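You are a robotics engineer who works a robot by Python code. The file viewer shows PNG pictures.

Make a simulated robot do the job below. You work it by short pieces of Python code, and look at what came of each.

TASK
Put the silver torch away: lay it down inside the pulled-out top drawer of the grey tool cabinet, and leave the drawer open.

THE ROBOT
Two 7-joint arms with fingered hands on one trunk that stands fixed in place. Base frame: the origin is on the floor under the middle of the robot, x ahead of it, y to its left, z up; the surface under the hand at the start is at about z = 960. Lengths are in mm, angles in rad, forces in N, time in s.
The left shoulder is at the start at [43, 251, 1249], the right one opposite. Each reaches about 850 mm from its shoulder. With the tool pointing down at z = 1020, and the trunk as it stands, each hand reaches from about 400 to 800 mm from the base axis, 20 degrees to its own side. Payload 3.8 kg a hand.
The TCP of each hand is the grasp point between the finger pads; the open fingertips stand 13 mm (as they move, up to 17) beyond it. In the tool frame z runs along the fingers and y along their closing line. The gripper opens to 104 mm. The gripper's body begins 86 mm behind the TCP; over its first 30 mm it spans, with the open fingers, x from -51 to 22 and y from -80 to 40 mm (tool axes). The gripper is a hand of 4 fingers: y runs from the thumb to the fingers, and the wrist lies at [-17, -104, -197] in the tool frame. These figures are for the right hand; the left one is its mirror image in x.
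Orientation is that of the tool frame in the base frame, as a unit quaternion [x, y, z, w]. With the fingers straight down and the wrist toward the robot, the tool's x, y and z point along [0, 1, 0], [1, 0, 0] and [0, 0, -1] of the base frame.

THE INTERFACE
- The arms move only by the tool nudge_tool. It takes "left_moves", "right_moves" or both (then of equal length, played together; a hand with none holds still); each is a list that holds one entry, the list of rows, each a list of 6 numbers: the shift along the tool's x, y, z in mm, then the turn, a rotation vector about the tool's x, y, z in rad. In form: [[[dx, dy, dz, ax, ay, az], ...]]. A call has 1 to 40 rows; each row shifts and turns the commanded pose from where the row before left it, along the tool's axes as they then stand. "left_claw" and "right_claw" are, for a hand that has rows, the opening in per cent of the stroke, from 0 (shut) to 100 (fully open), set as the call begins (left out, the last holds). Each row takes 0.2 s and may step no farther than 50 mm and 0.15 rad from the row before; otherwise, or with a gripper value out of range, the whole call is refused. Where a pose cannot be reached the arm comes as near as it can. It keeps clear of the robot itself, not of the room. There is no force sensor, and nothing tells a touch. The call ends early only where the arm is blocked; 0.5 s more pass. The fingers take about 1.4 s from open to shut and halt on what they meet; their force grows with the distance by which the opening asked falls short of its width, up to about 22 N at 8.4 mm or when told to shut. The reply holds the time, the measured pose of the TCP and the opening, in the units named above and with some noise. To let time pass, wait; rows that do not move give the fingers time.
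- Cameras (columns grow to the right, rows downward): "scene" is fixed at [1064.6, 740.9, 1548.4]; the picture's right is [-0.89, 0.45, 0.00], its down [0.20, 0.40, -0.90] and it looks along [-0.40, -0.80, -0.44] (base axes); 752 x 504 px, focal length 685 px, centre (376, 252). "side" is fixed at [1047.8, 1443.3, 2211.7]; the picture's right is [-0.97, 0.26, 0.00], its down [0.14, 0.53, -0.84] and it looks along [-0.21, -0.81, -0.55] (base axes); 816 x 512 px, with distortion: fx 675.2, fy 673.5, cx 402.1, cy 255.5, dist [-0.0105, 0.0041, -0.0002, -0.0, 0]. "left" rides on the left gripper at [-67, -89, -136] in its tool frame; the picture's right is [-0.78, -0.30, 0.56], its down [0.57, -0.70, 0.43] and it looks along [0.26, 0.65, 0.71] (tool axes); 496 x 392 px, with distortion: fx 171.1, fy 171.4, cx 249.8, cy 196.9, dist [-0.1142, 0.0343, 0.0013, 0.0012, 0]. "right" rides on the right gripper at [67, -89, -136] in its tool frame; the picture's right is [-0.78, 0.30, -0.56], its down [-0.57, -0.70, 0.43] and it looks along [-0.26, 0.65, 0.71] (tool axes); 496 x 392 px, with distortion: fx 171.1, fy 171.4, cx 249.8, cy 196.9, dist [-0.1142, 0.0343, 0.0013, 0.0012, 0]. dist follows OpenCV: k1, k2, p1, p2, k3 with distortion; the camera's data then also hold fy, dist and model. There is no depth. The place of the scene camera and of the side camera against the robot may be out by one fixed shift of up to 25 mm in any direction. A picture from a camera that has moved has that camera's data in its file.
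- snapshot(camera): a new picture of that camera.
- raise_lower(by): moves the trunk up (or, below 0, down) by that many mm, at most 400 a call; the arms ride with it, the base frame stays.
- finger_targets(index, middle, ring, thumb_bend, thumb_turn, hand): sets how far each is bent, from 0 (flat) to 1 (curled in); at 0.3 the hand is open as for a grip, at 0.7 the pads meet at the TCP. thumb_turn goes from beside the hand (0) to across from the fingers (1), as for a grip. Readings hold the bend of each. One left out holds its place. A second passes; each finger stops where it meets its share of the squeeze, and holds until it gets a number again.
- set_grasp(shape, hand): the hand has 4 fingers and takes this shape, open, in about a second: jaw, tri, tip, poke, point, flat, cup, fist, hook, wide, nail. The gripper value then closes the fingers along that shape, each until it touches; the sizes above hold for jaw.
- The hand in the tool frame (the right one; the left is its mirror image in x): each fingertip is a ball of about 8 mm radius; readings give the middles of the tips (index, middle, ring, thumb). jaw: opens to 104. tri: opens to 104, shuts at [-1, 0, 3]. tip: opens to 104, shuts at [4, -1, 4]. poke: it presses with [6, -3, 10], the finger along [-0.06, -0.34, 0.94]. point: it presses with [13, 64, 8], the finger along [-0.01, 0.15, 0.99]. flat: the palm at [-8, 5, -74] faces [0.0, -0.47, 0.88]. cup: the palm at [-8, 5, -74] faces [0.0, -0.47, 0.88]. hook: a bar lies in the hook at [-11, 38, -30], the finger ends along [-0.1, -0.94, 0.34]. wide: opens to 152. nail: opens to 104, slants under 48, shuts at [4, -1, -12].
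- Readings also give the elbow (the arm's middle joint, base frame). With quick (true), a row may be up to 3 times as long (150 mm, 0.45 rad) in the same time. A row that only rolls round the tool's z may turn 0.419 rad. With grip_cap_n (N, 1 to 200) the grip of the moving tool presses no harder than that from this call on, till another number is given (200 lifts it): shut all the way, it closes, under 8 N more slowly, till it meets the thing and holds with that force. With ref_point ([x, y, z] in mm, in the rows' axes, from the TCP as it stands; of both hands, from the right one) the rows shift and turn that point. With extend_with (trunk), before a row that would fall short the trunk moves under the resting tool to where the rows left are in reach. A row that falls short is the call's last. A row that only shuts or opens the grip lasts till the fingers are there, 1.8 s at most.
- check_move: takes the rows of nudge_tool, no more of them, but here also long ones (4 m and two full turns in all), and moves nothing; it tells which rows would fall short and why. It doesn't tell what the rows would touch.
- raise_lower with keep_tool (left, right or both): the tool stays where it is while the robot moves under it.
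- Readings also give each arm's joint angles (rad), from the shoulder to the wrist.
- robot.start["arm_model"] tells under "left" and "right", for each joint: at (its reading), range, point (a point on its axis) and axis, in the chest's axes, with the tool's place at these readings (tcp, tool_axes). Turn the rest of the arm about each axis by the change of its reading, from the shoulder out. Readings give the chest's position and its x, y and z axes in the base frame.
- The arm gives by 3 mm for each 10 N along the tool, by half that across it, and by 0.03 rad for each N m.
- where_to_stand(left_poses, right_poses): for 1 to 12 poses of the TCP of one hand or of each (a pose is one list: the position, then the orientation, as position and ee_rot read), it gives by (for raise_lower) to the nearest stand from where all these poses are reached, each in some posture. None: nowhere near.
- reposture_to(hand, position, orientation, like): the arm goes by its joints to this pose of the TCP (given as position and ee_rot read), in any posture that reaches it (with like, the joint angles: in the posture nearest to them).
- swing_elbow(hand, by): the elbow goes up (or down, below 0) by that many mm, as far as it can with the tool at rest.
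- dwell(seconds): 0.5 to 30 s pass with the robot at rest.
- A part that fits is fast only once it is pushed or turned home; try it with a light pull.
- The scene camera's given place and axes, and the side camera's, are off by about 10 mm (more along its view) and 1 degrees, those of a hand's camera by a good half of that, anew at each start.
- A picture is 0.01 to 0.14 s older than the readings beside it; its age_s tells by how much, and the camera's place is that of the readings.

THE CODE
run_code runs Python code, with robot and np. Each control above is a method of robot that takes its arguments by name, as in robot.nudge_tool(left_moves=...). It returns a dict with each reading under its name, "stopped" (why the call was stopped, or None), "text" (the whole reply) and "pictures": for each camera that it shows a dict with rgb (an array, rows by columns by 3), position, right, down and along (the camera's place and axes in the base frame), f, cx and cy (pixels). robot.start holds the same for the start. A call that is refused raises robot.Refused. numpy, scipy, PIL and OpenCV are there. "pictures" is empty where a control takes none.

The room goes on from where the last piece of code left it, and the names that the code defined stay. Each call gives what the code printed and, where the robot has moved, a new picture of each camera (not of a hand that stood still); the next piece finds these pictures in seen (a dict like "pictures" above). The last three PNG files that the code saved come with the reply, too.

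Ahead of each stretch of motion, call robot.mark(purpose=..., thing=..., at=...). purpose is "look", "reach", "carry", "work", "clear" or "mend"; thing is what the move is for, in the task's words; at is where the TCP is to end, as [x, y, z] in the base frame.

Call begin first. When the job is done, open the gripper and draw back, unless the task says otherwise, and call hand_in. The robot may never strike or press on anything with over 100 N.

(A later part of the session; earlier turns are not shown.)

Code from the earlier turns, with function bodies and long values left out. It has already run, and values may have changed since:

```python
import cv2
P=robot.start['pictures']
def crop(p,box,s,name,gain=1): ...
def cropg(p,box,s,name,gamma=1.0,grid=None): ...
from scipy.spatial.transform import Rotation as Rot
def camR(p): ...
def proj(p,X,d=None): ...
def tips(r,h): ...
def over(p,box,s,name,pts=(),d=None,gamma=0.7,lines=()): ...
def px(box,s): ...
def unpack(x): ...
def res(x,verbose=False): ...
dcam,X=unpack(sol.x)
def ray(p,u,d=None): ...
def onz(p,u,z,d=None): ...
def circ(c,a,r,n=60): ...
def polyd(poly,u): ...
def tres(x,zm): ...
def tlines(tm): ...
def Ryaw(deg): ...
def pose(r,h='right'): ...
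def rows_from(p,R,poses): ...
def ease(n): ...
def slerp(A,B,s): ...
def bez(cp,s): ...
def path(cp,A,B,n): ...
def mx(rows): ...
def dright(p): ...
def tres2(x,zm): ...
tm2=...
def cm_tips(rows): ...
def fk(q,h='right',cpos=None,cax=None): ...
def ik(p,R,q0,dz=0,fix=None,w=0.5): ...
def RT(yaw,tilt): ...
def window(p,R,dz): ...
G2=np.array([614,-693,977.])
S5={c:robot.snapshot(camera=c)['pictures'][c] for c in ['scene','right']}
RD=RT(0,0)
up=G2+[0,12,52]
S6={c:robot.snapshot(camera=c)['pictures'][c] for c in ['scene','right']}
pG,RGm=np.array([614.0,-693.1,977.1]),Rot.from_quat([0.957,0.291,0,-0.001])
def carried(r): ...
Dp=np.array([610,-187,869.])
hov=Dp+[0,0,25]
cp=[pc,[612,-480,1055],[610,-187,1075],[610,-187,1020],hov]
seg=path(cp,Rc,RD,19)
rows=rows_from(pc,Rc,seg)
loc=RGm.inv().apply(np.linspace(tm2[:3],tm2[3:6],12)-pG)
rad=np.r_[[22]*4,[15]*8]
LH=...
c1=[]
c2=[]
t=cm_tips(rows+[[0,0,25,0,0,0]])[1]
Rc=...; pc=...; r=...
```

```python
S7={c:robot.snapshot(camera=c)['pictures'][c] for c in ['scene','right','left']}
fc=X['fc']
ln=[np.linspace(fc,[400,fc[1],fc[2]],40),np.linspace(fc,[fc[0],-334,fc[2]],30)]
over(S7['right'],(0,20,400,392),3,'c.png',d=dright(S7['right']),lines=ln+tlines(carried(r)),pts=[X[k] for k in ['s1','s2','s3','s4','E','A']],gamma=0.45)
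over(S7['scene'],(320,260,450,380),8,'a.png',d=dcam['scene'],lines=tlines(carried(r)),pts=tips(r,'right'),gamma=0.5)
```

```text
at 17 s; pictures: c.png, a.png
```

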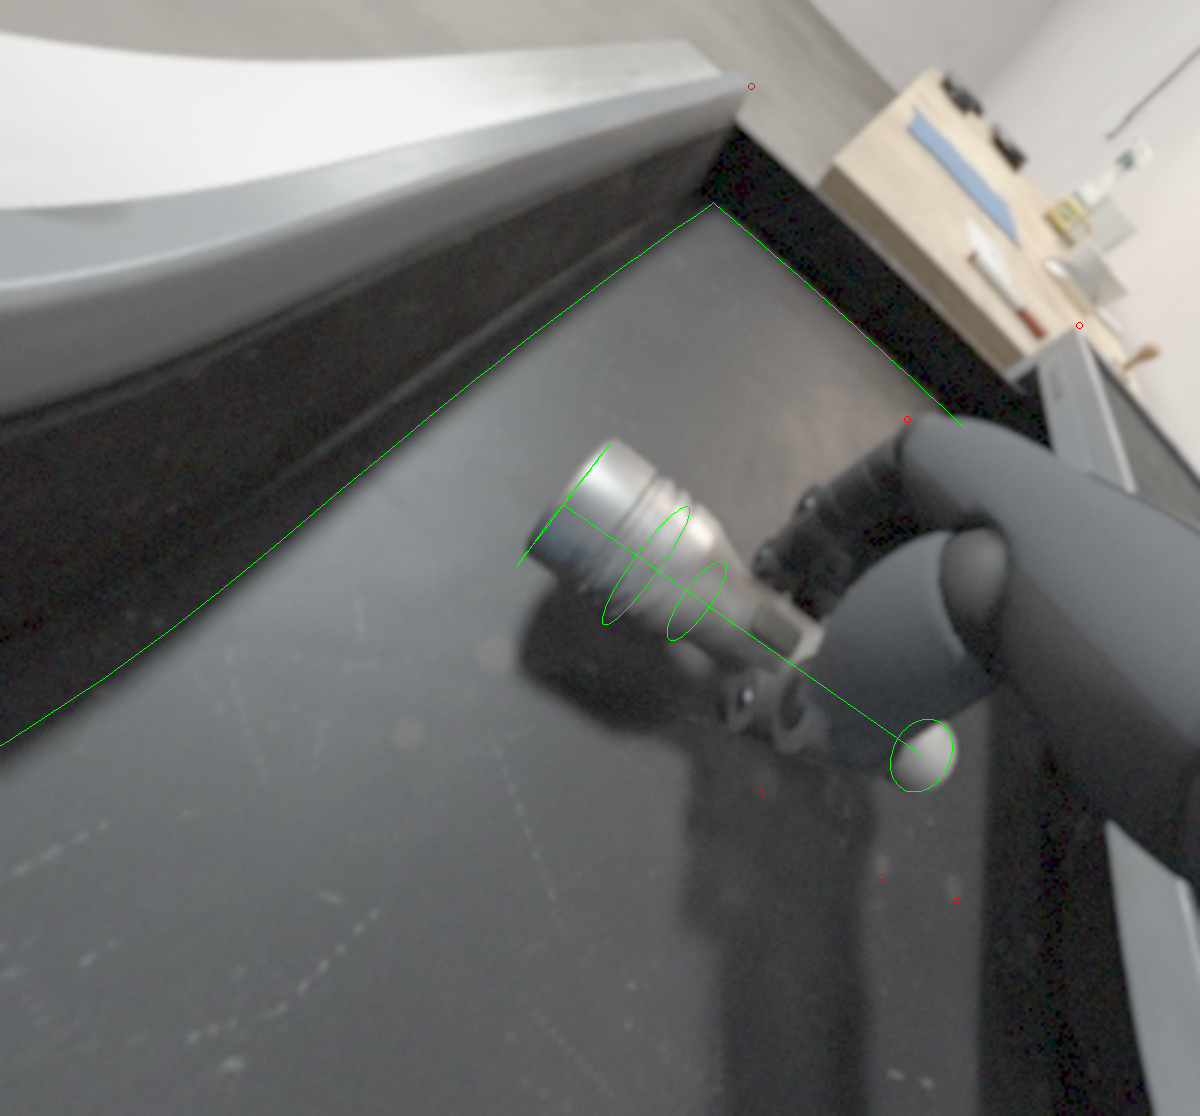

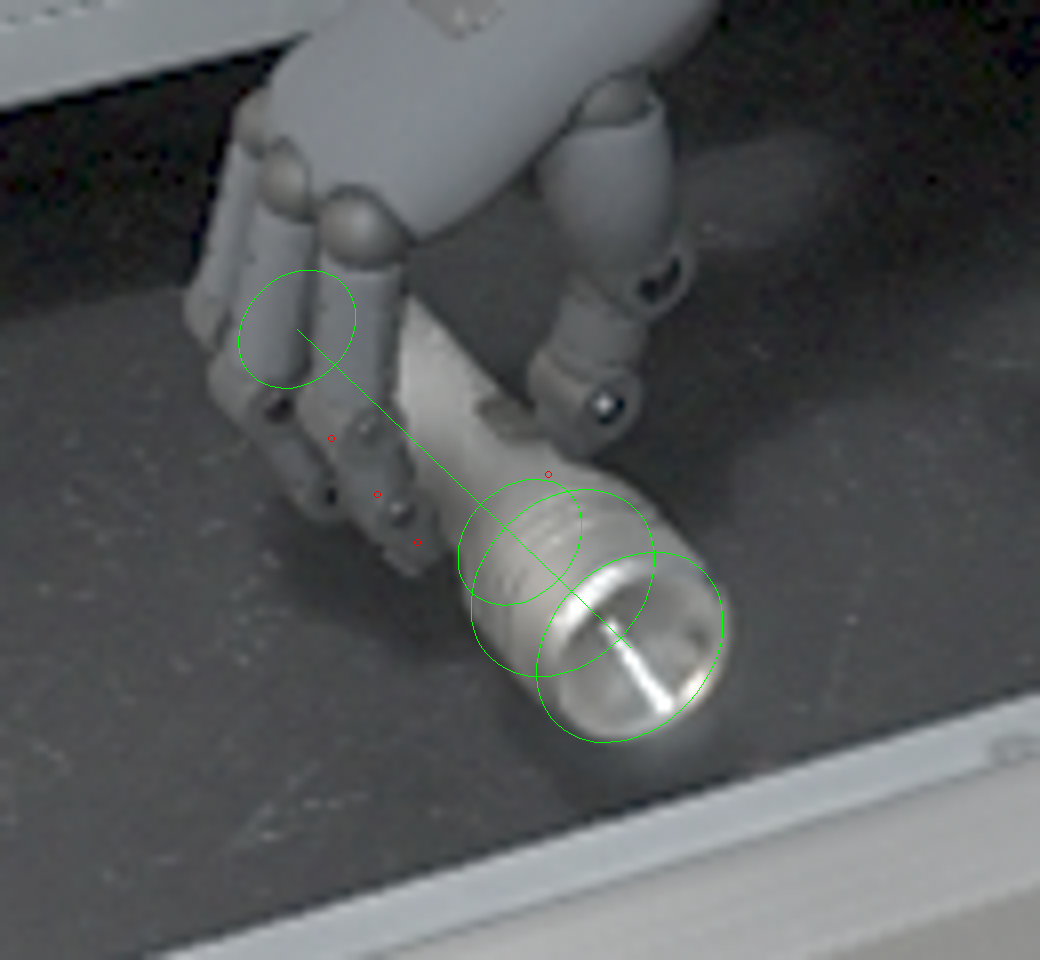

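```python
robot.mark(purpose='carry',thing='silver torch',at=[610,-187,868])
r=robot.nudge_tool(right_moves=[[[0,0,d,0,0,0] for d in (8,9,6,3,1.5)]]); print(r['text']); pc=pc-[0,0,27.5]
S8={c:robot.snapshot(camera=c)['pictures'][c] for c in ['scene','right']}
over(S8['right'],(130,120,330,320),5,'c.png',gamma=0.45)
over(S7['right'],(130,120,330,320),5,'b.png',gamma=0.45)
over(S8['scene'],(320,260,450,380),8,'a.png',d=dcam['scene'],lines=tlines(carried(r)),pts=tips(r,'right'),gamma=0.5)
```

```text
time_s: 19.4
left_position: [517.8, -57.8, 1206.0]
left_ee_rot: [0.708, 0.707, 0.0, -0.001]
left_width: 103.6
left_shape: jaw
left_bend: [0.3, 0.3, 0.3, 0.3, 0.98]
left_fingertips: [[-11.3, 59.3, 2.9], [10.4, 60.0, 3.1], [34.9, 60.0, 0.1], [0.1, -60.3, 0.8]]
left_joint angles: [2.386, -0.016, -1.253, 1.213, -1.717, 1.857, -1.939]
left_elbow: [352.3, 217.5, 1263.7]
right_position: [610.3, -187.4, 866.9]
right_ee_rot: [0.706, 0.708, 0.002, 0.001]
right_width: 17.9
right_shape: jaw
right_bend: [0.65, 0.65, 0.64, 0.6, 1.0]
right_fingertips: [[8.5, 14.8, 4.5], [-11.4, 15.1, 3.4], [-31.4, 16.7, -0.3], [0.4, -21.2, 2.1]]
right_joint angles: [-0.923, 2.461, 0.977, 1.899, -2.023, 0.965, -1.731]
right_elbow: [341.7, -436.7, 1168.8]
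right joints allow a turn about the tool's z of: [0.524, -0.698]
trunk travel left (down, up): [-220.0, 536.0]
chest position: [79.9, -1.1, 1073.3]
chest axes: [[0.9793, 0.0002, -0.2026], [0.0, 1.0, 0.0009], [0.2026, -0.0009, 0.9793]]
at 19 s; pictures: scene, right, side, c.png, b.png, a.png
```

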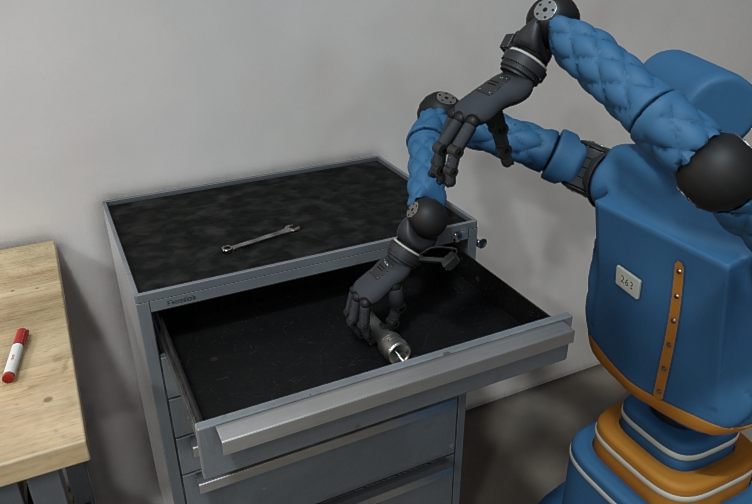

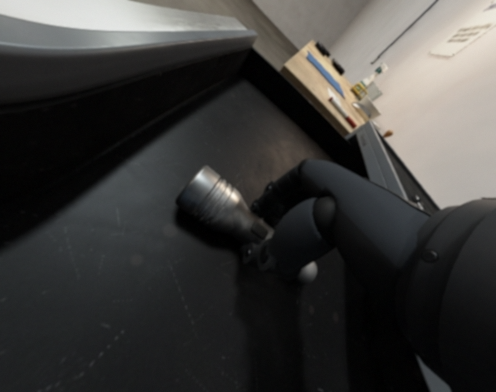

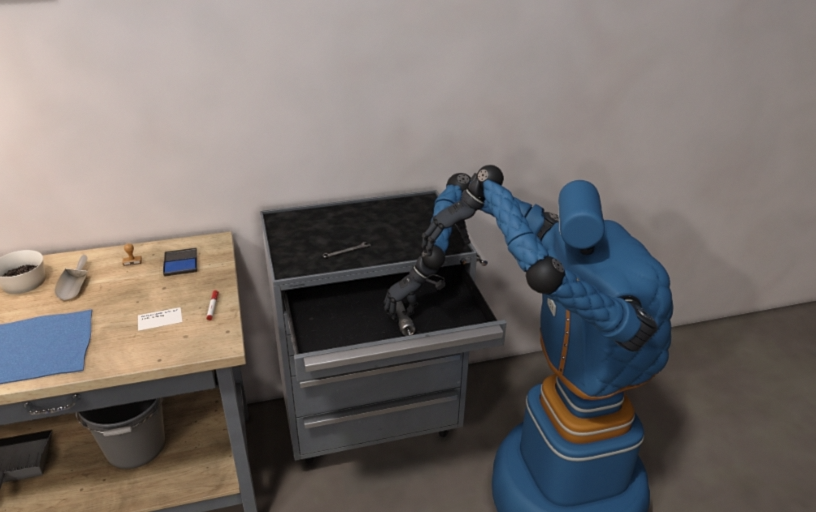

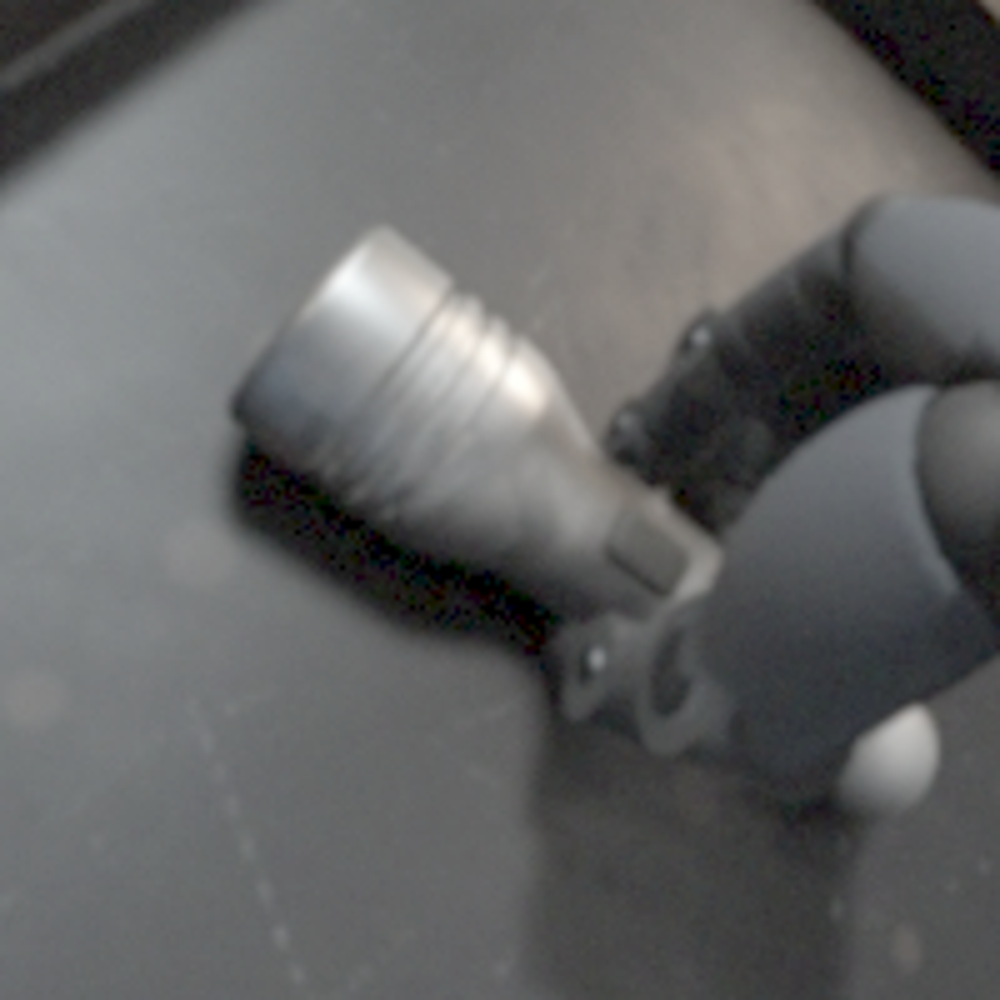

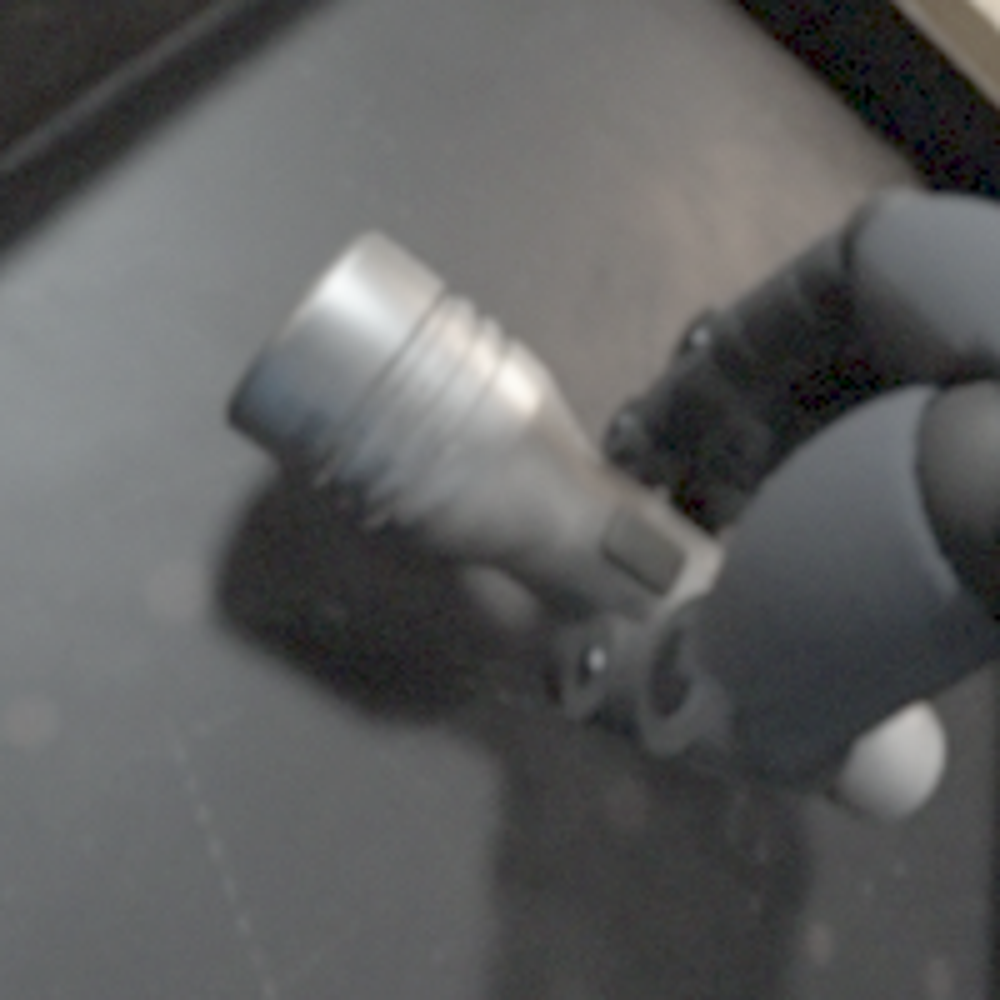

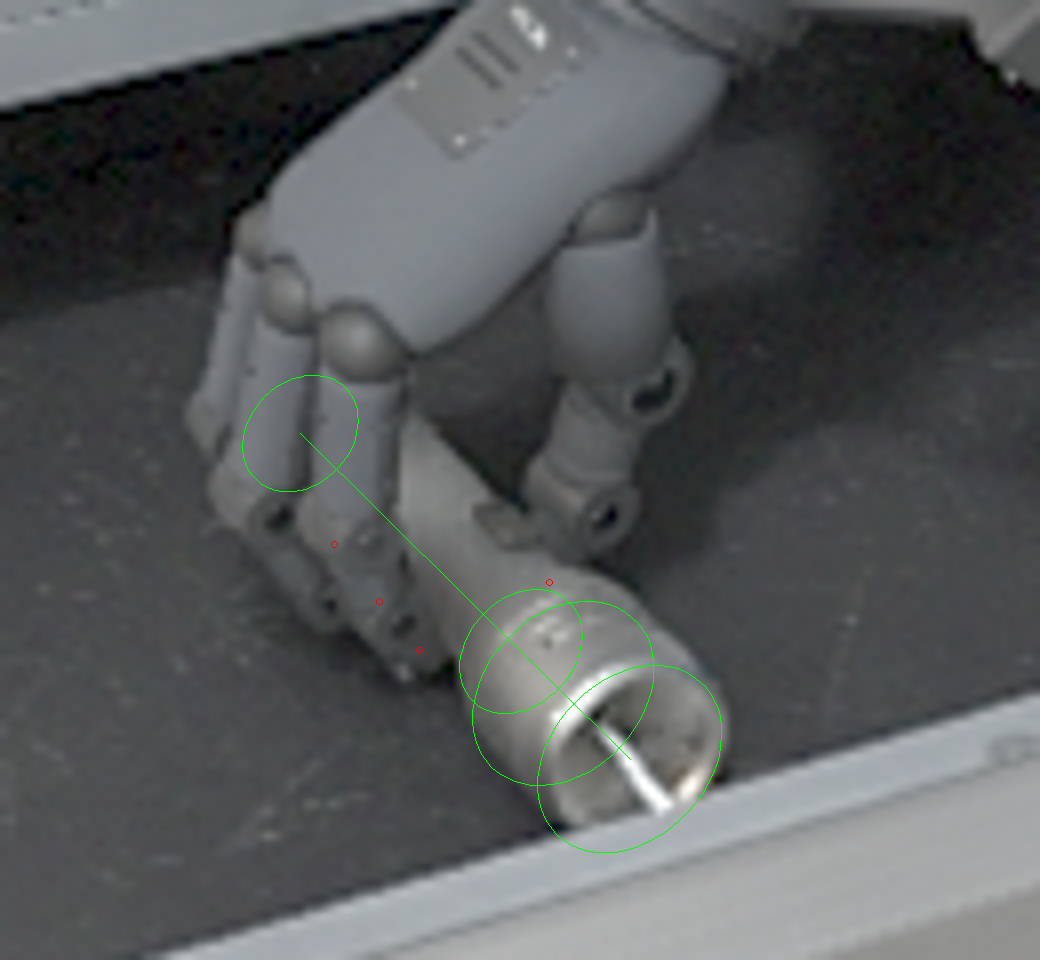

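```python
robot.mark(purpose='clear',thing='silver torch',at=[560,-300,1060])
r=robot.nudge_tool(right_moves=[[[0,0,0,0,0,0]]],right_claw=65); print(r['text'])
S9={c:robot.snapshot(camera=c)['pictures'][c] for c in ['scene','right']}
over(S9['right'],(130,120,330,320),5,'c.png',gamma=0.45)
over(S9['scene'],(320,260,450,380),8,'a.png',gamma=0.5)
```

```text
time_s: 21.0
left_position: [517.9, -57.9, 1205.9]
left_ee_rot: [0.708, 0.707, 0.0, -0.001]
left_width: 103.6
left_shape: jaw
left_bend: [0.3, 0.3, 0.3, 0.3, 0.98]
left_fingertips: [[-11.3, 59.3, 2.9], [10.4, 60.0, 3.1], [34.9, 60.0, 0.1], [0.1, -60.3, 0.8]]
left_joint angles: [2.386, -0.016, -1.253, 1.213, -1.717, 1.857, -1.939]
left_elbow: [354.7, 215.1, 1264.2]
right_position: [611.0, -187.8, 864.7]
right_ee_rot: [0.706, 0.708, 0.001, 0.001]
right_width: 67.0
right_shape: jaw
right_bend: [0.44, 0.44, 0.44, 0.45, 0.99]
right_fingertips: [[10.8, 40.7, 3.9], [-11.1, 42.3, 3.5], [-32.8, 41.5, 0.2], [-0.3, -42.8, 3.1]]
right_joint angles: [-0.925, 2.463, 0.977, 1.899, -2.025, 0.965, -1.731]
right_elbow: [341.5, -433.0, 1170.8]
right joints allow a turn about the tool's z of: [0.524, -0.698]
trunk travel left (down, up): [-220.0, 536.0]
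chest position: [80.0, -1.1, 1073.2]
chest axes: [[0.9792, 0.0002, -0.2027], [0.0, 1.0, 0.0009], [0.2027, -0.0009, 0.9792]]
at 21 s; pictures: scene, right, side, c.png, a.png
```

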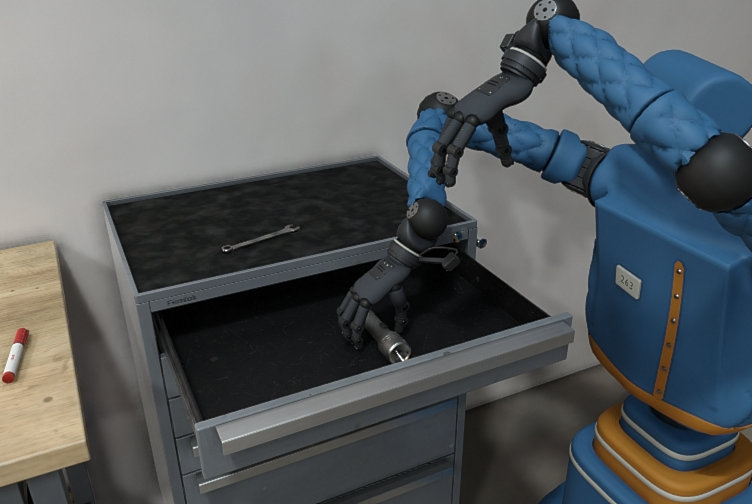

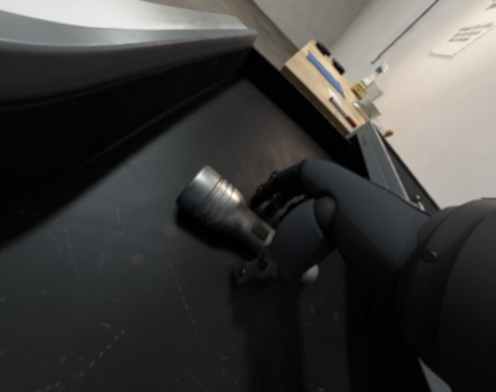

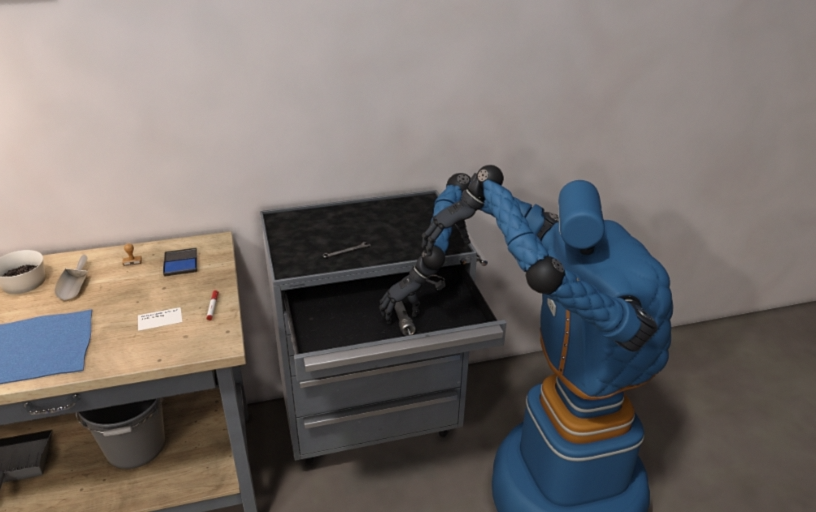

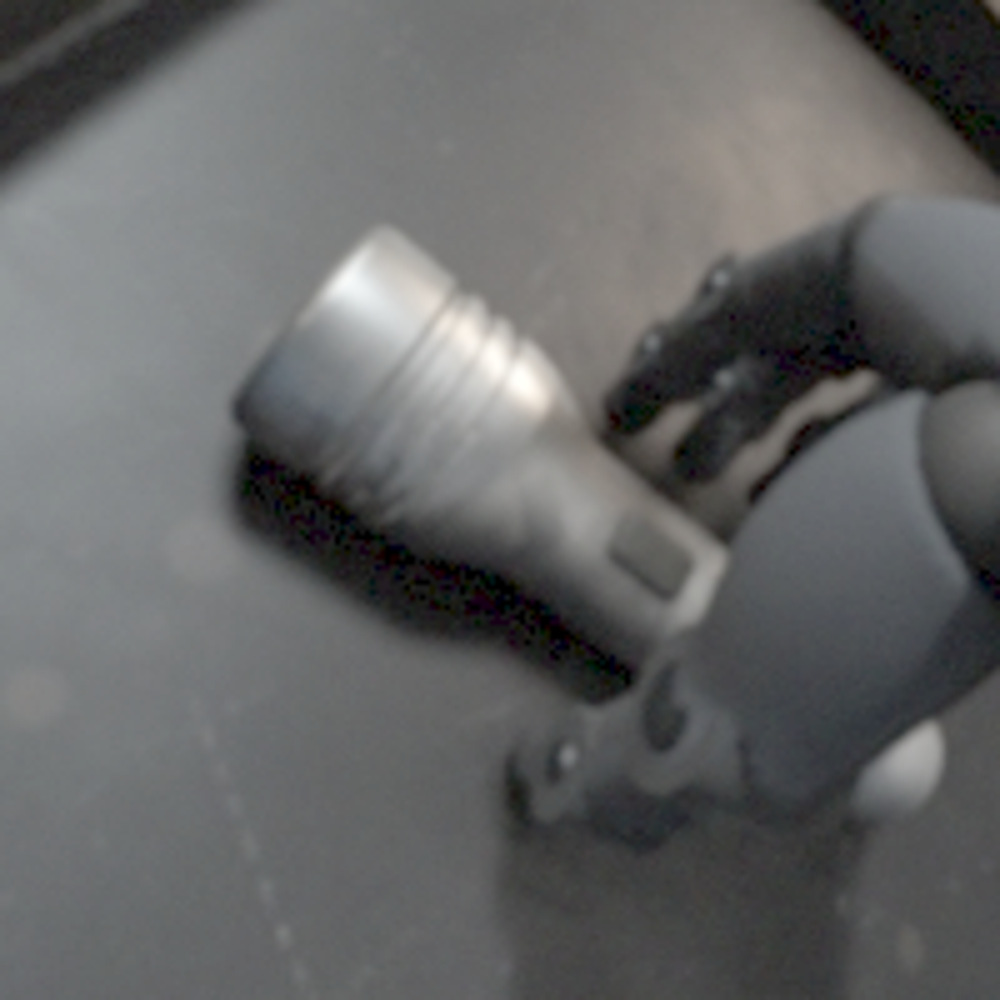

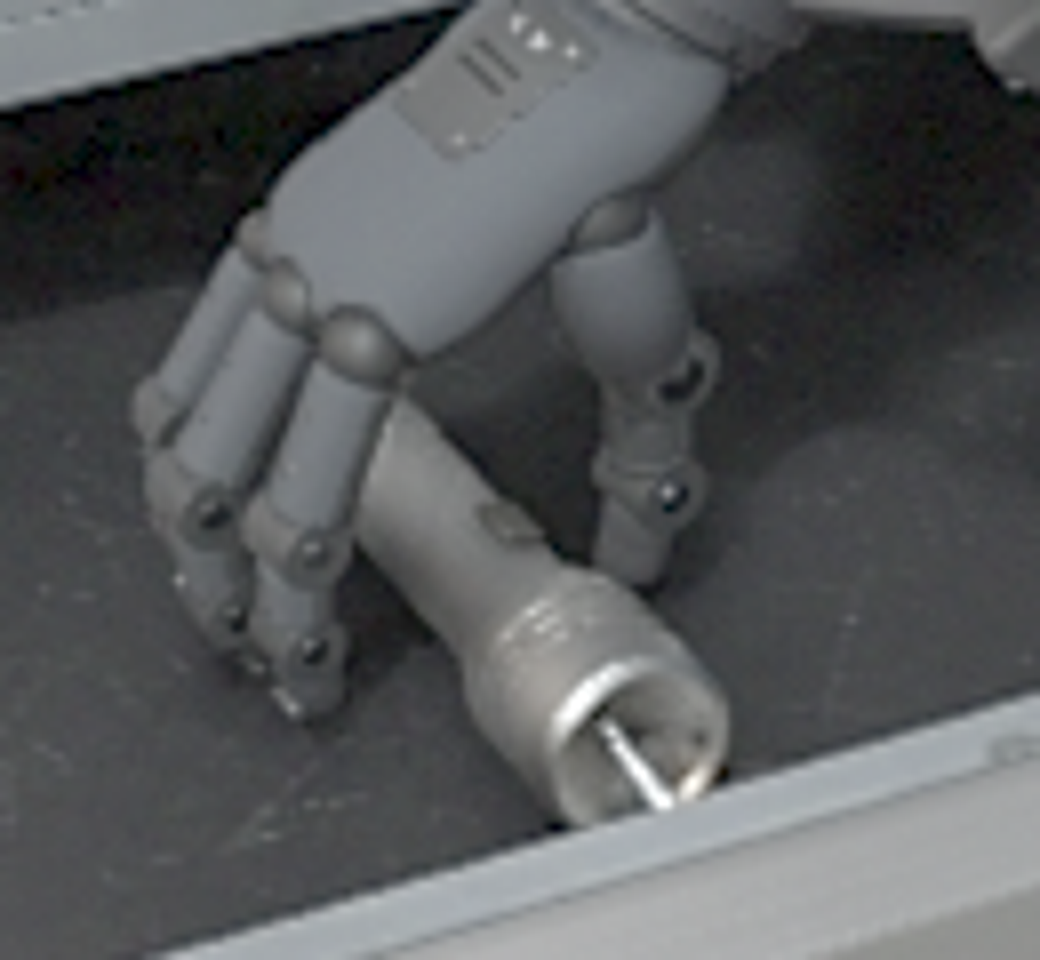

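```python
end=np.array([565,-310,1085.])
seg=path([pc,pc+[0,0,130],[595,-225,1040],end],Rc,Rc,9)
rows=rows_from(pc,Rc,seg); print(mx(rows)); print(np.array([q for q,_ in seg]).round(0))
t=cm_tips(rows)[1]; print(t)
if t.startswith('every row'):
    robot.mark(purpose='clear',thing='silver torch',at=end.tolist())
    r=robot.nudge_tool(right_moves=[rows]); print(r['text']); pc=end
```

```text
(np.float64(41.6), np.float64(0.0))
[[ 610. -187.  881.]
 [ 609. -188.  908.]
 [ 608. -193.  942.]
 [ 604. -203.  981.]
 [ 596. -223. 1017.]
 [ 587. -249. 1045.]
 [ 577. -276. 1065.]
 [ 569. -298. 1078.]
 [ 565. -310. 1085.]]
every row is in reach
right fingertips at the last pose, as now bent (base frame): [[606.0, -299.0, 1081.0], [607.0, -321.0, 1081.0], [607.0, -343.0, 1085.0], [522.0, -310.0, 1081.0]]
time_s: 23.3
left_position: [517.9, -57.9, 1206.2]
left_ee_rot: [0.708, 0.707, 0.0, -0.001]
left_width: 103.6
left_shape: jaw
left_bend: [0.3, 0.3, 0.3, 0.3, 0.98]
left_fingertips: [[-11.3, 59.3, 2.9], [10.4, 60.0, 3.1], [34.9, 60.0, 0.1], [0.1, -60.3, 0.8]]
left_joint angles: [2.395, -0.017, -1.25, 1.204, -1.716, 1.861, -1.944]
left_elbow: [351.8, 217.7, 1262.1]
right_position: [564.7, -311.9, 1083.7]
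right_ee_rot: [0.706, 0.708, 0.001, 0.001]
right_width: 67.3
right_shape: jaw
right_bend: [0.44, 0.44, 0.44, 0.45, 0.99]
right_fingertips: [[10.8, 40.7, 3.9], [-11.1, 42.3, 3.5], [-32.8, 41.5, 0.2], [-0.3, -42.8, 3.1]]
right_joint angles: [-0.482, 2.136, 1.122, 1.824, -1.506, 1.299, -2.363]
right_elbow: [229.8, -508.0, 1208.7]
right joints allow a turn about the tool's z of: [1.396, -0.524]
trunk travel left (down, up): [-220.0, 536.0]
chest position: [79.3, -1.3, 1071.8]
chest axes: [[0.9787, 0.0003, -0.2054], [-0.0001, 1.0, 0.0013], [0.2054, -0.0013, 0.9787]]
at 23 s; pictures: scene, right, side
```

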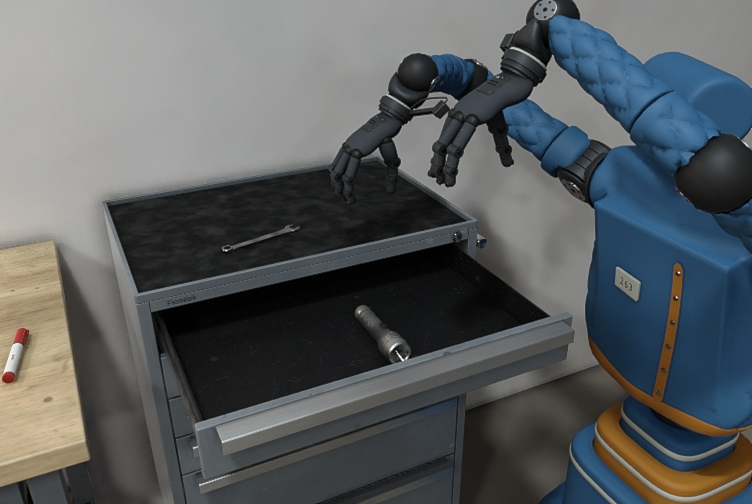

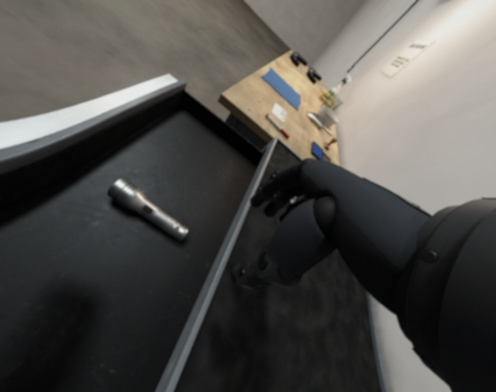

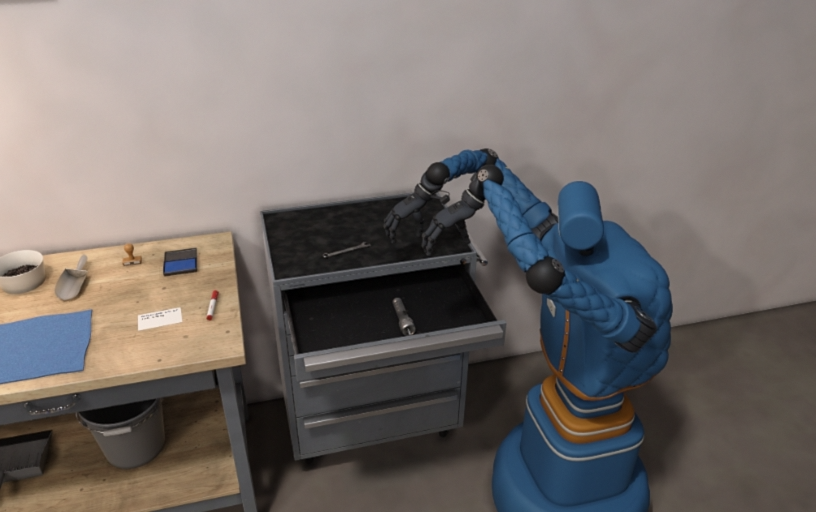

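```python
F={c:robot.snapshot(camera=c)['pictures'][c] for c in ['scene','left','right']}
def sh(A,B,b): 
    g=lambda p:p['rgb'][b[1]:b[3],b[0]:b[2]].mean(2).astype(np.float32)
    return np.round(cv2.phaseCorrelate(g(A),g(B))[0],2)
print('drawer front',sh(P['scene'],F['scene'],(185,400,265,480)),'spanner',sh(P['scene'],F['scene'],(215,215,310,260)),'torch head since release',sh(S9['scene'],F['scene'],(378,325,420,365)))
over(F['scene'],(320,280,450,380),8,'a.png',gamma=0.6)
over(F['left'],(230,120,496,392),3,'b.png',gamma=0.7)
```

```text
drawer front [-0.03  0.01] spanner [0.01 0.46] torch head since release [0.4  0.01]
at 23 s; pictures: a.png, b.png
```

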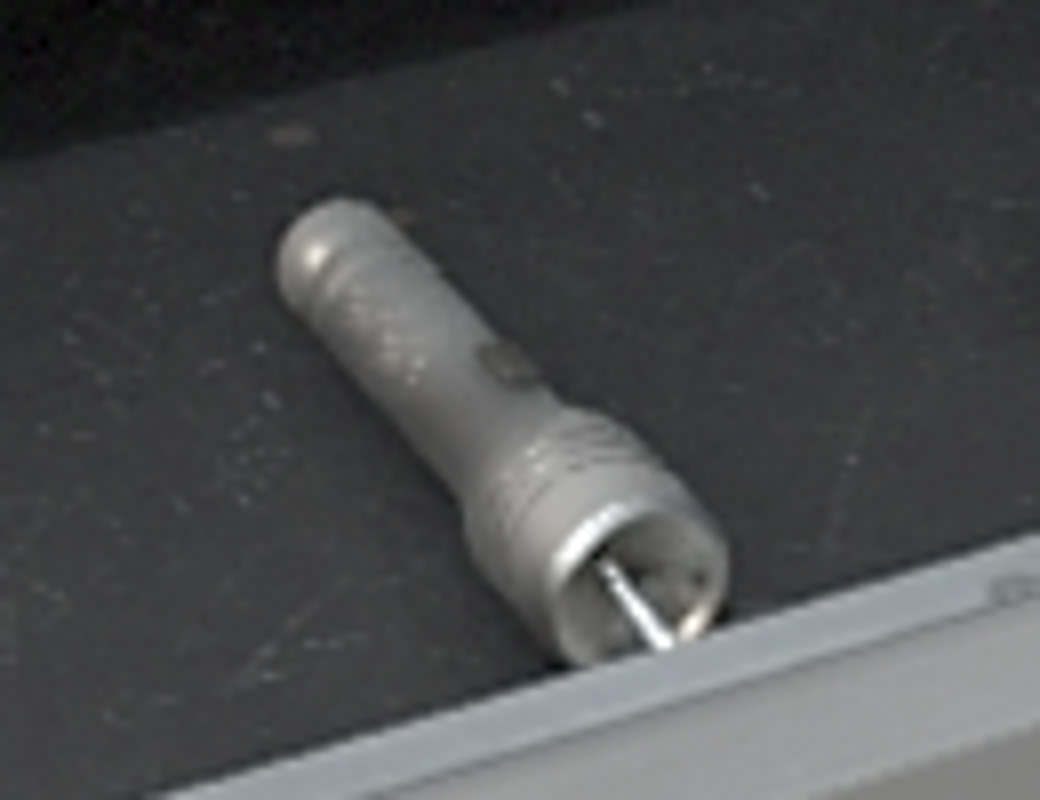

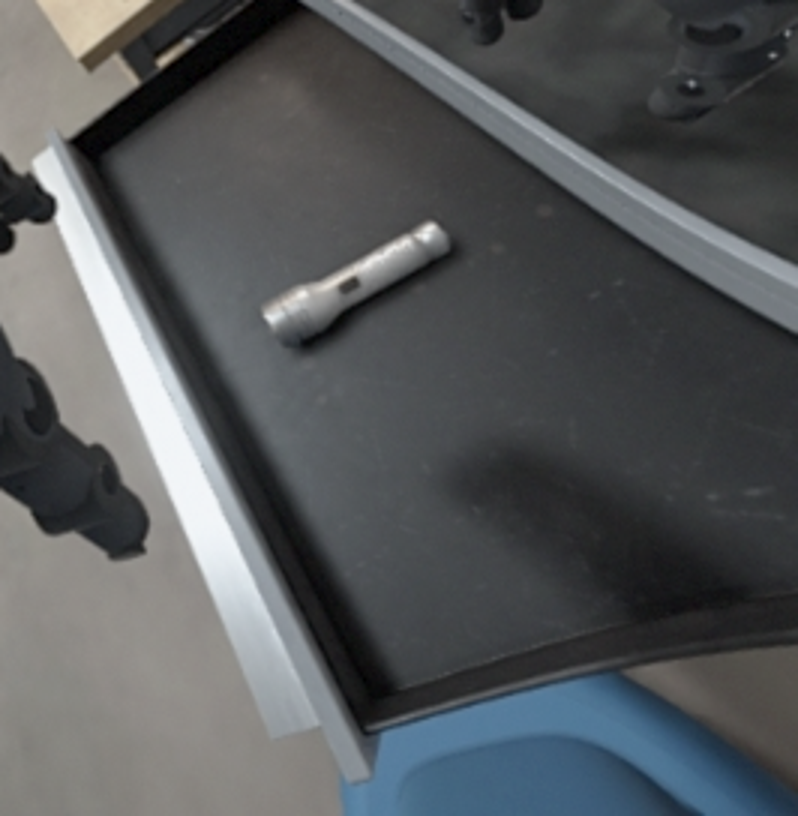

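Request:
hand_in()

```text
Handed in.
```

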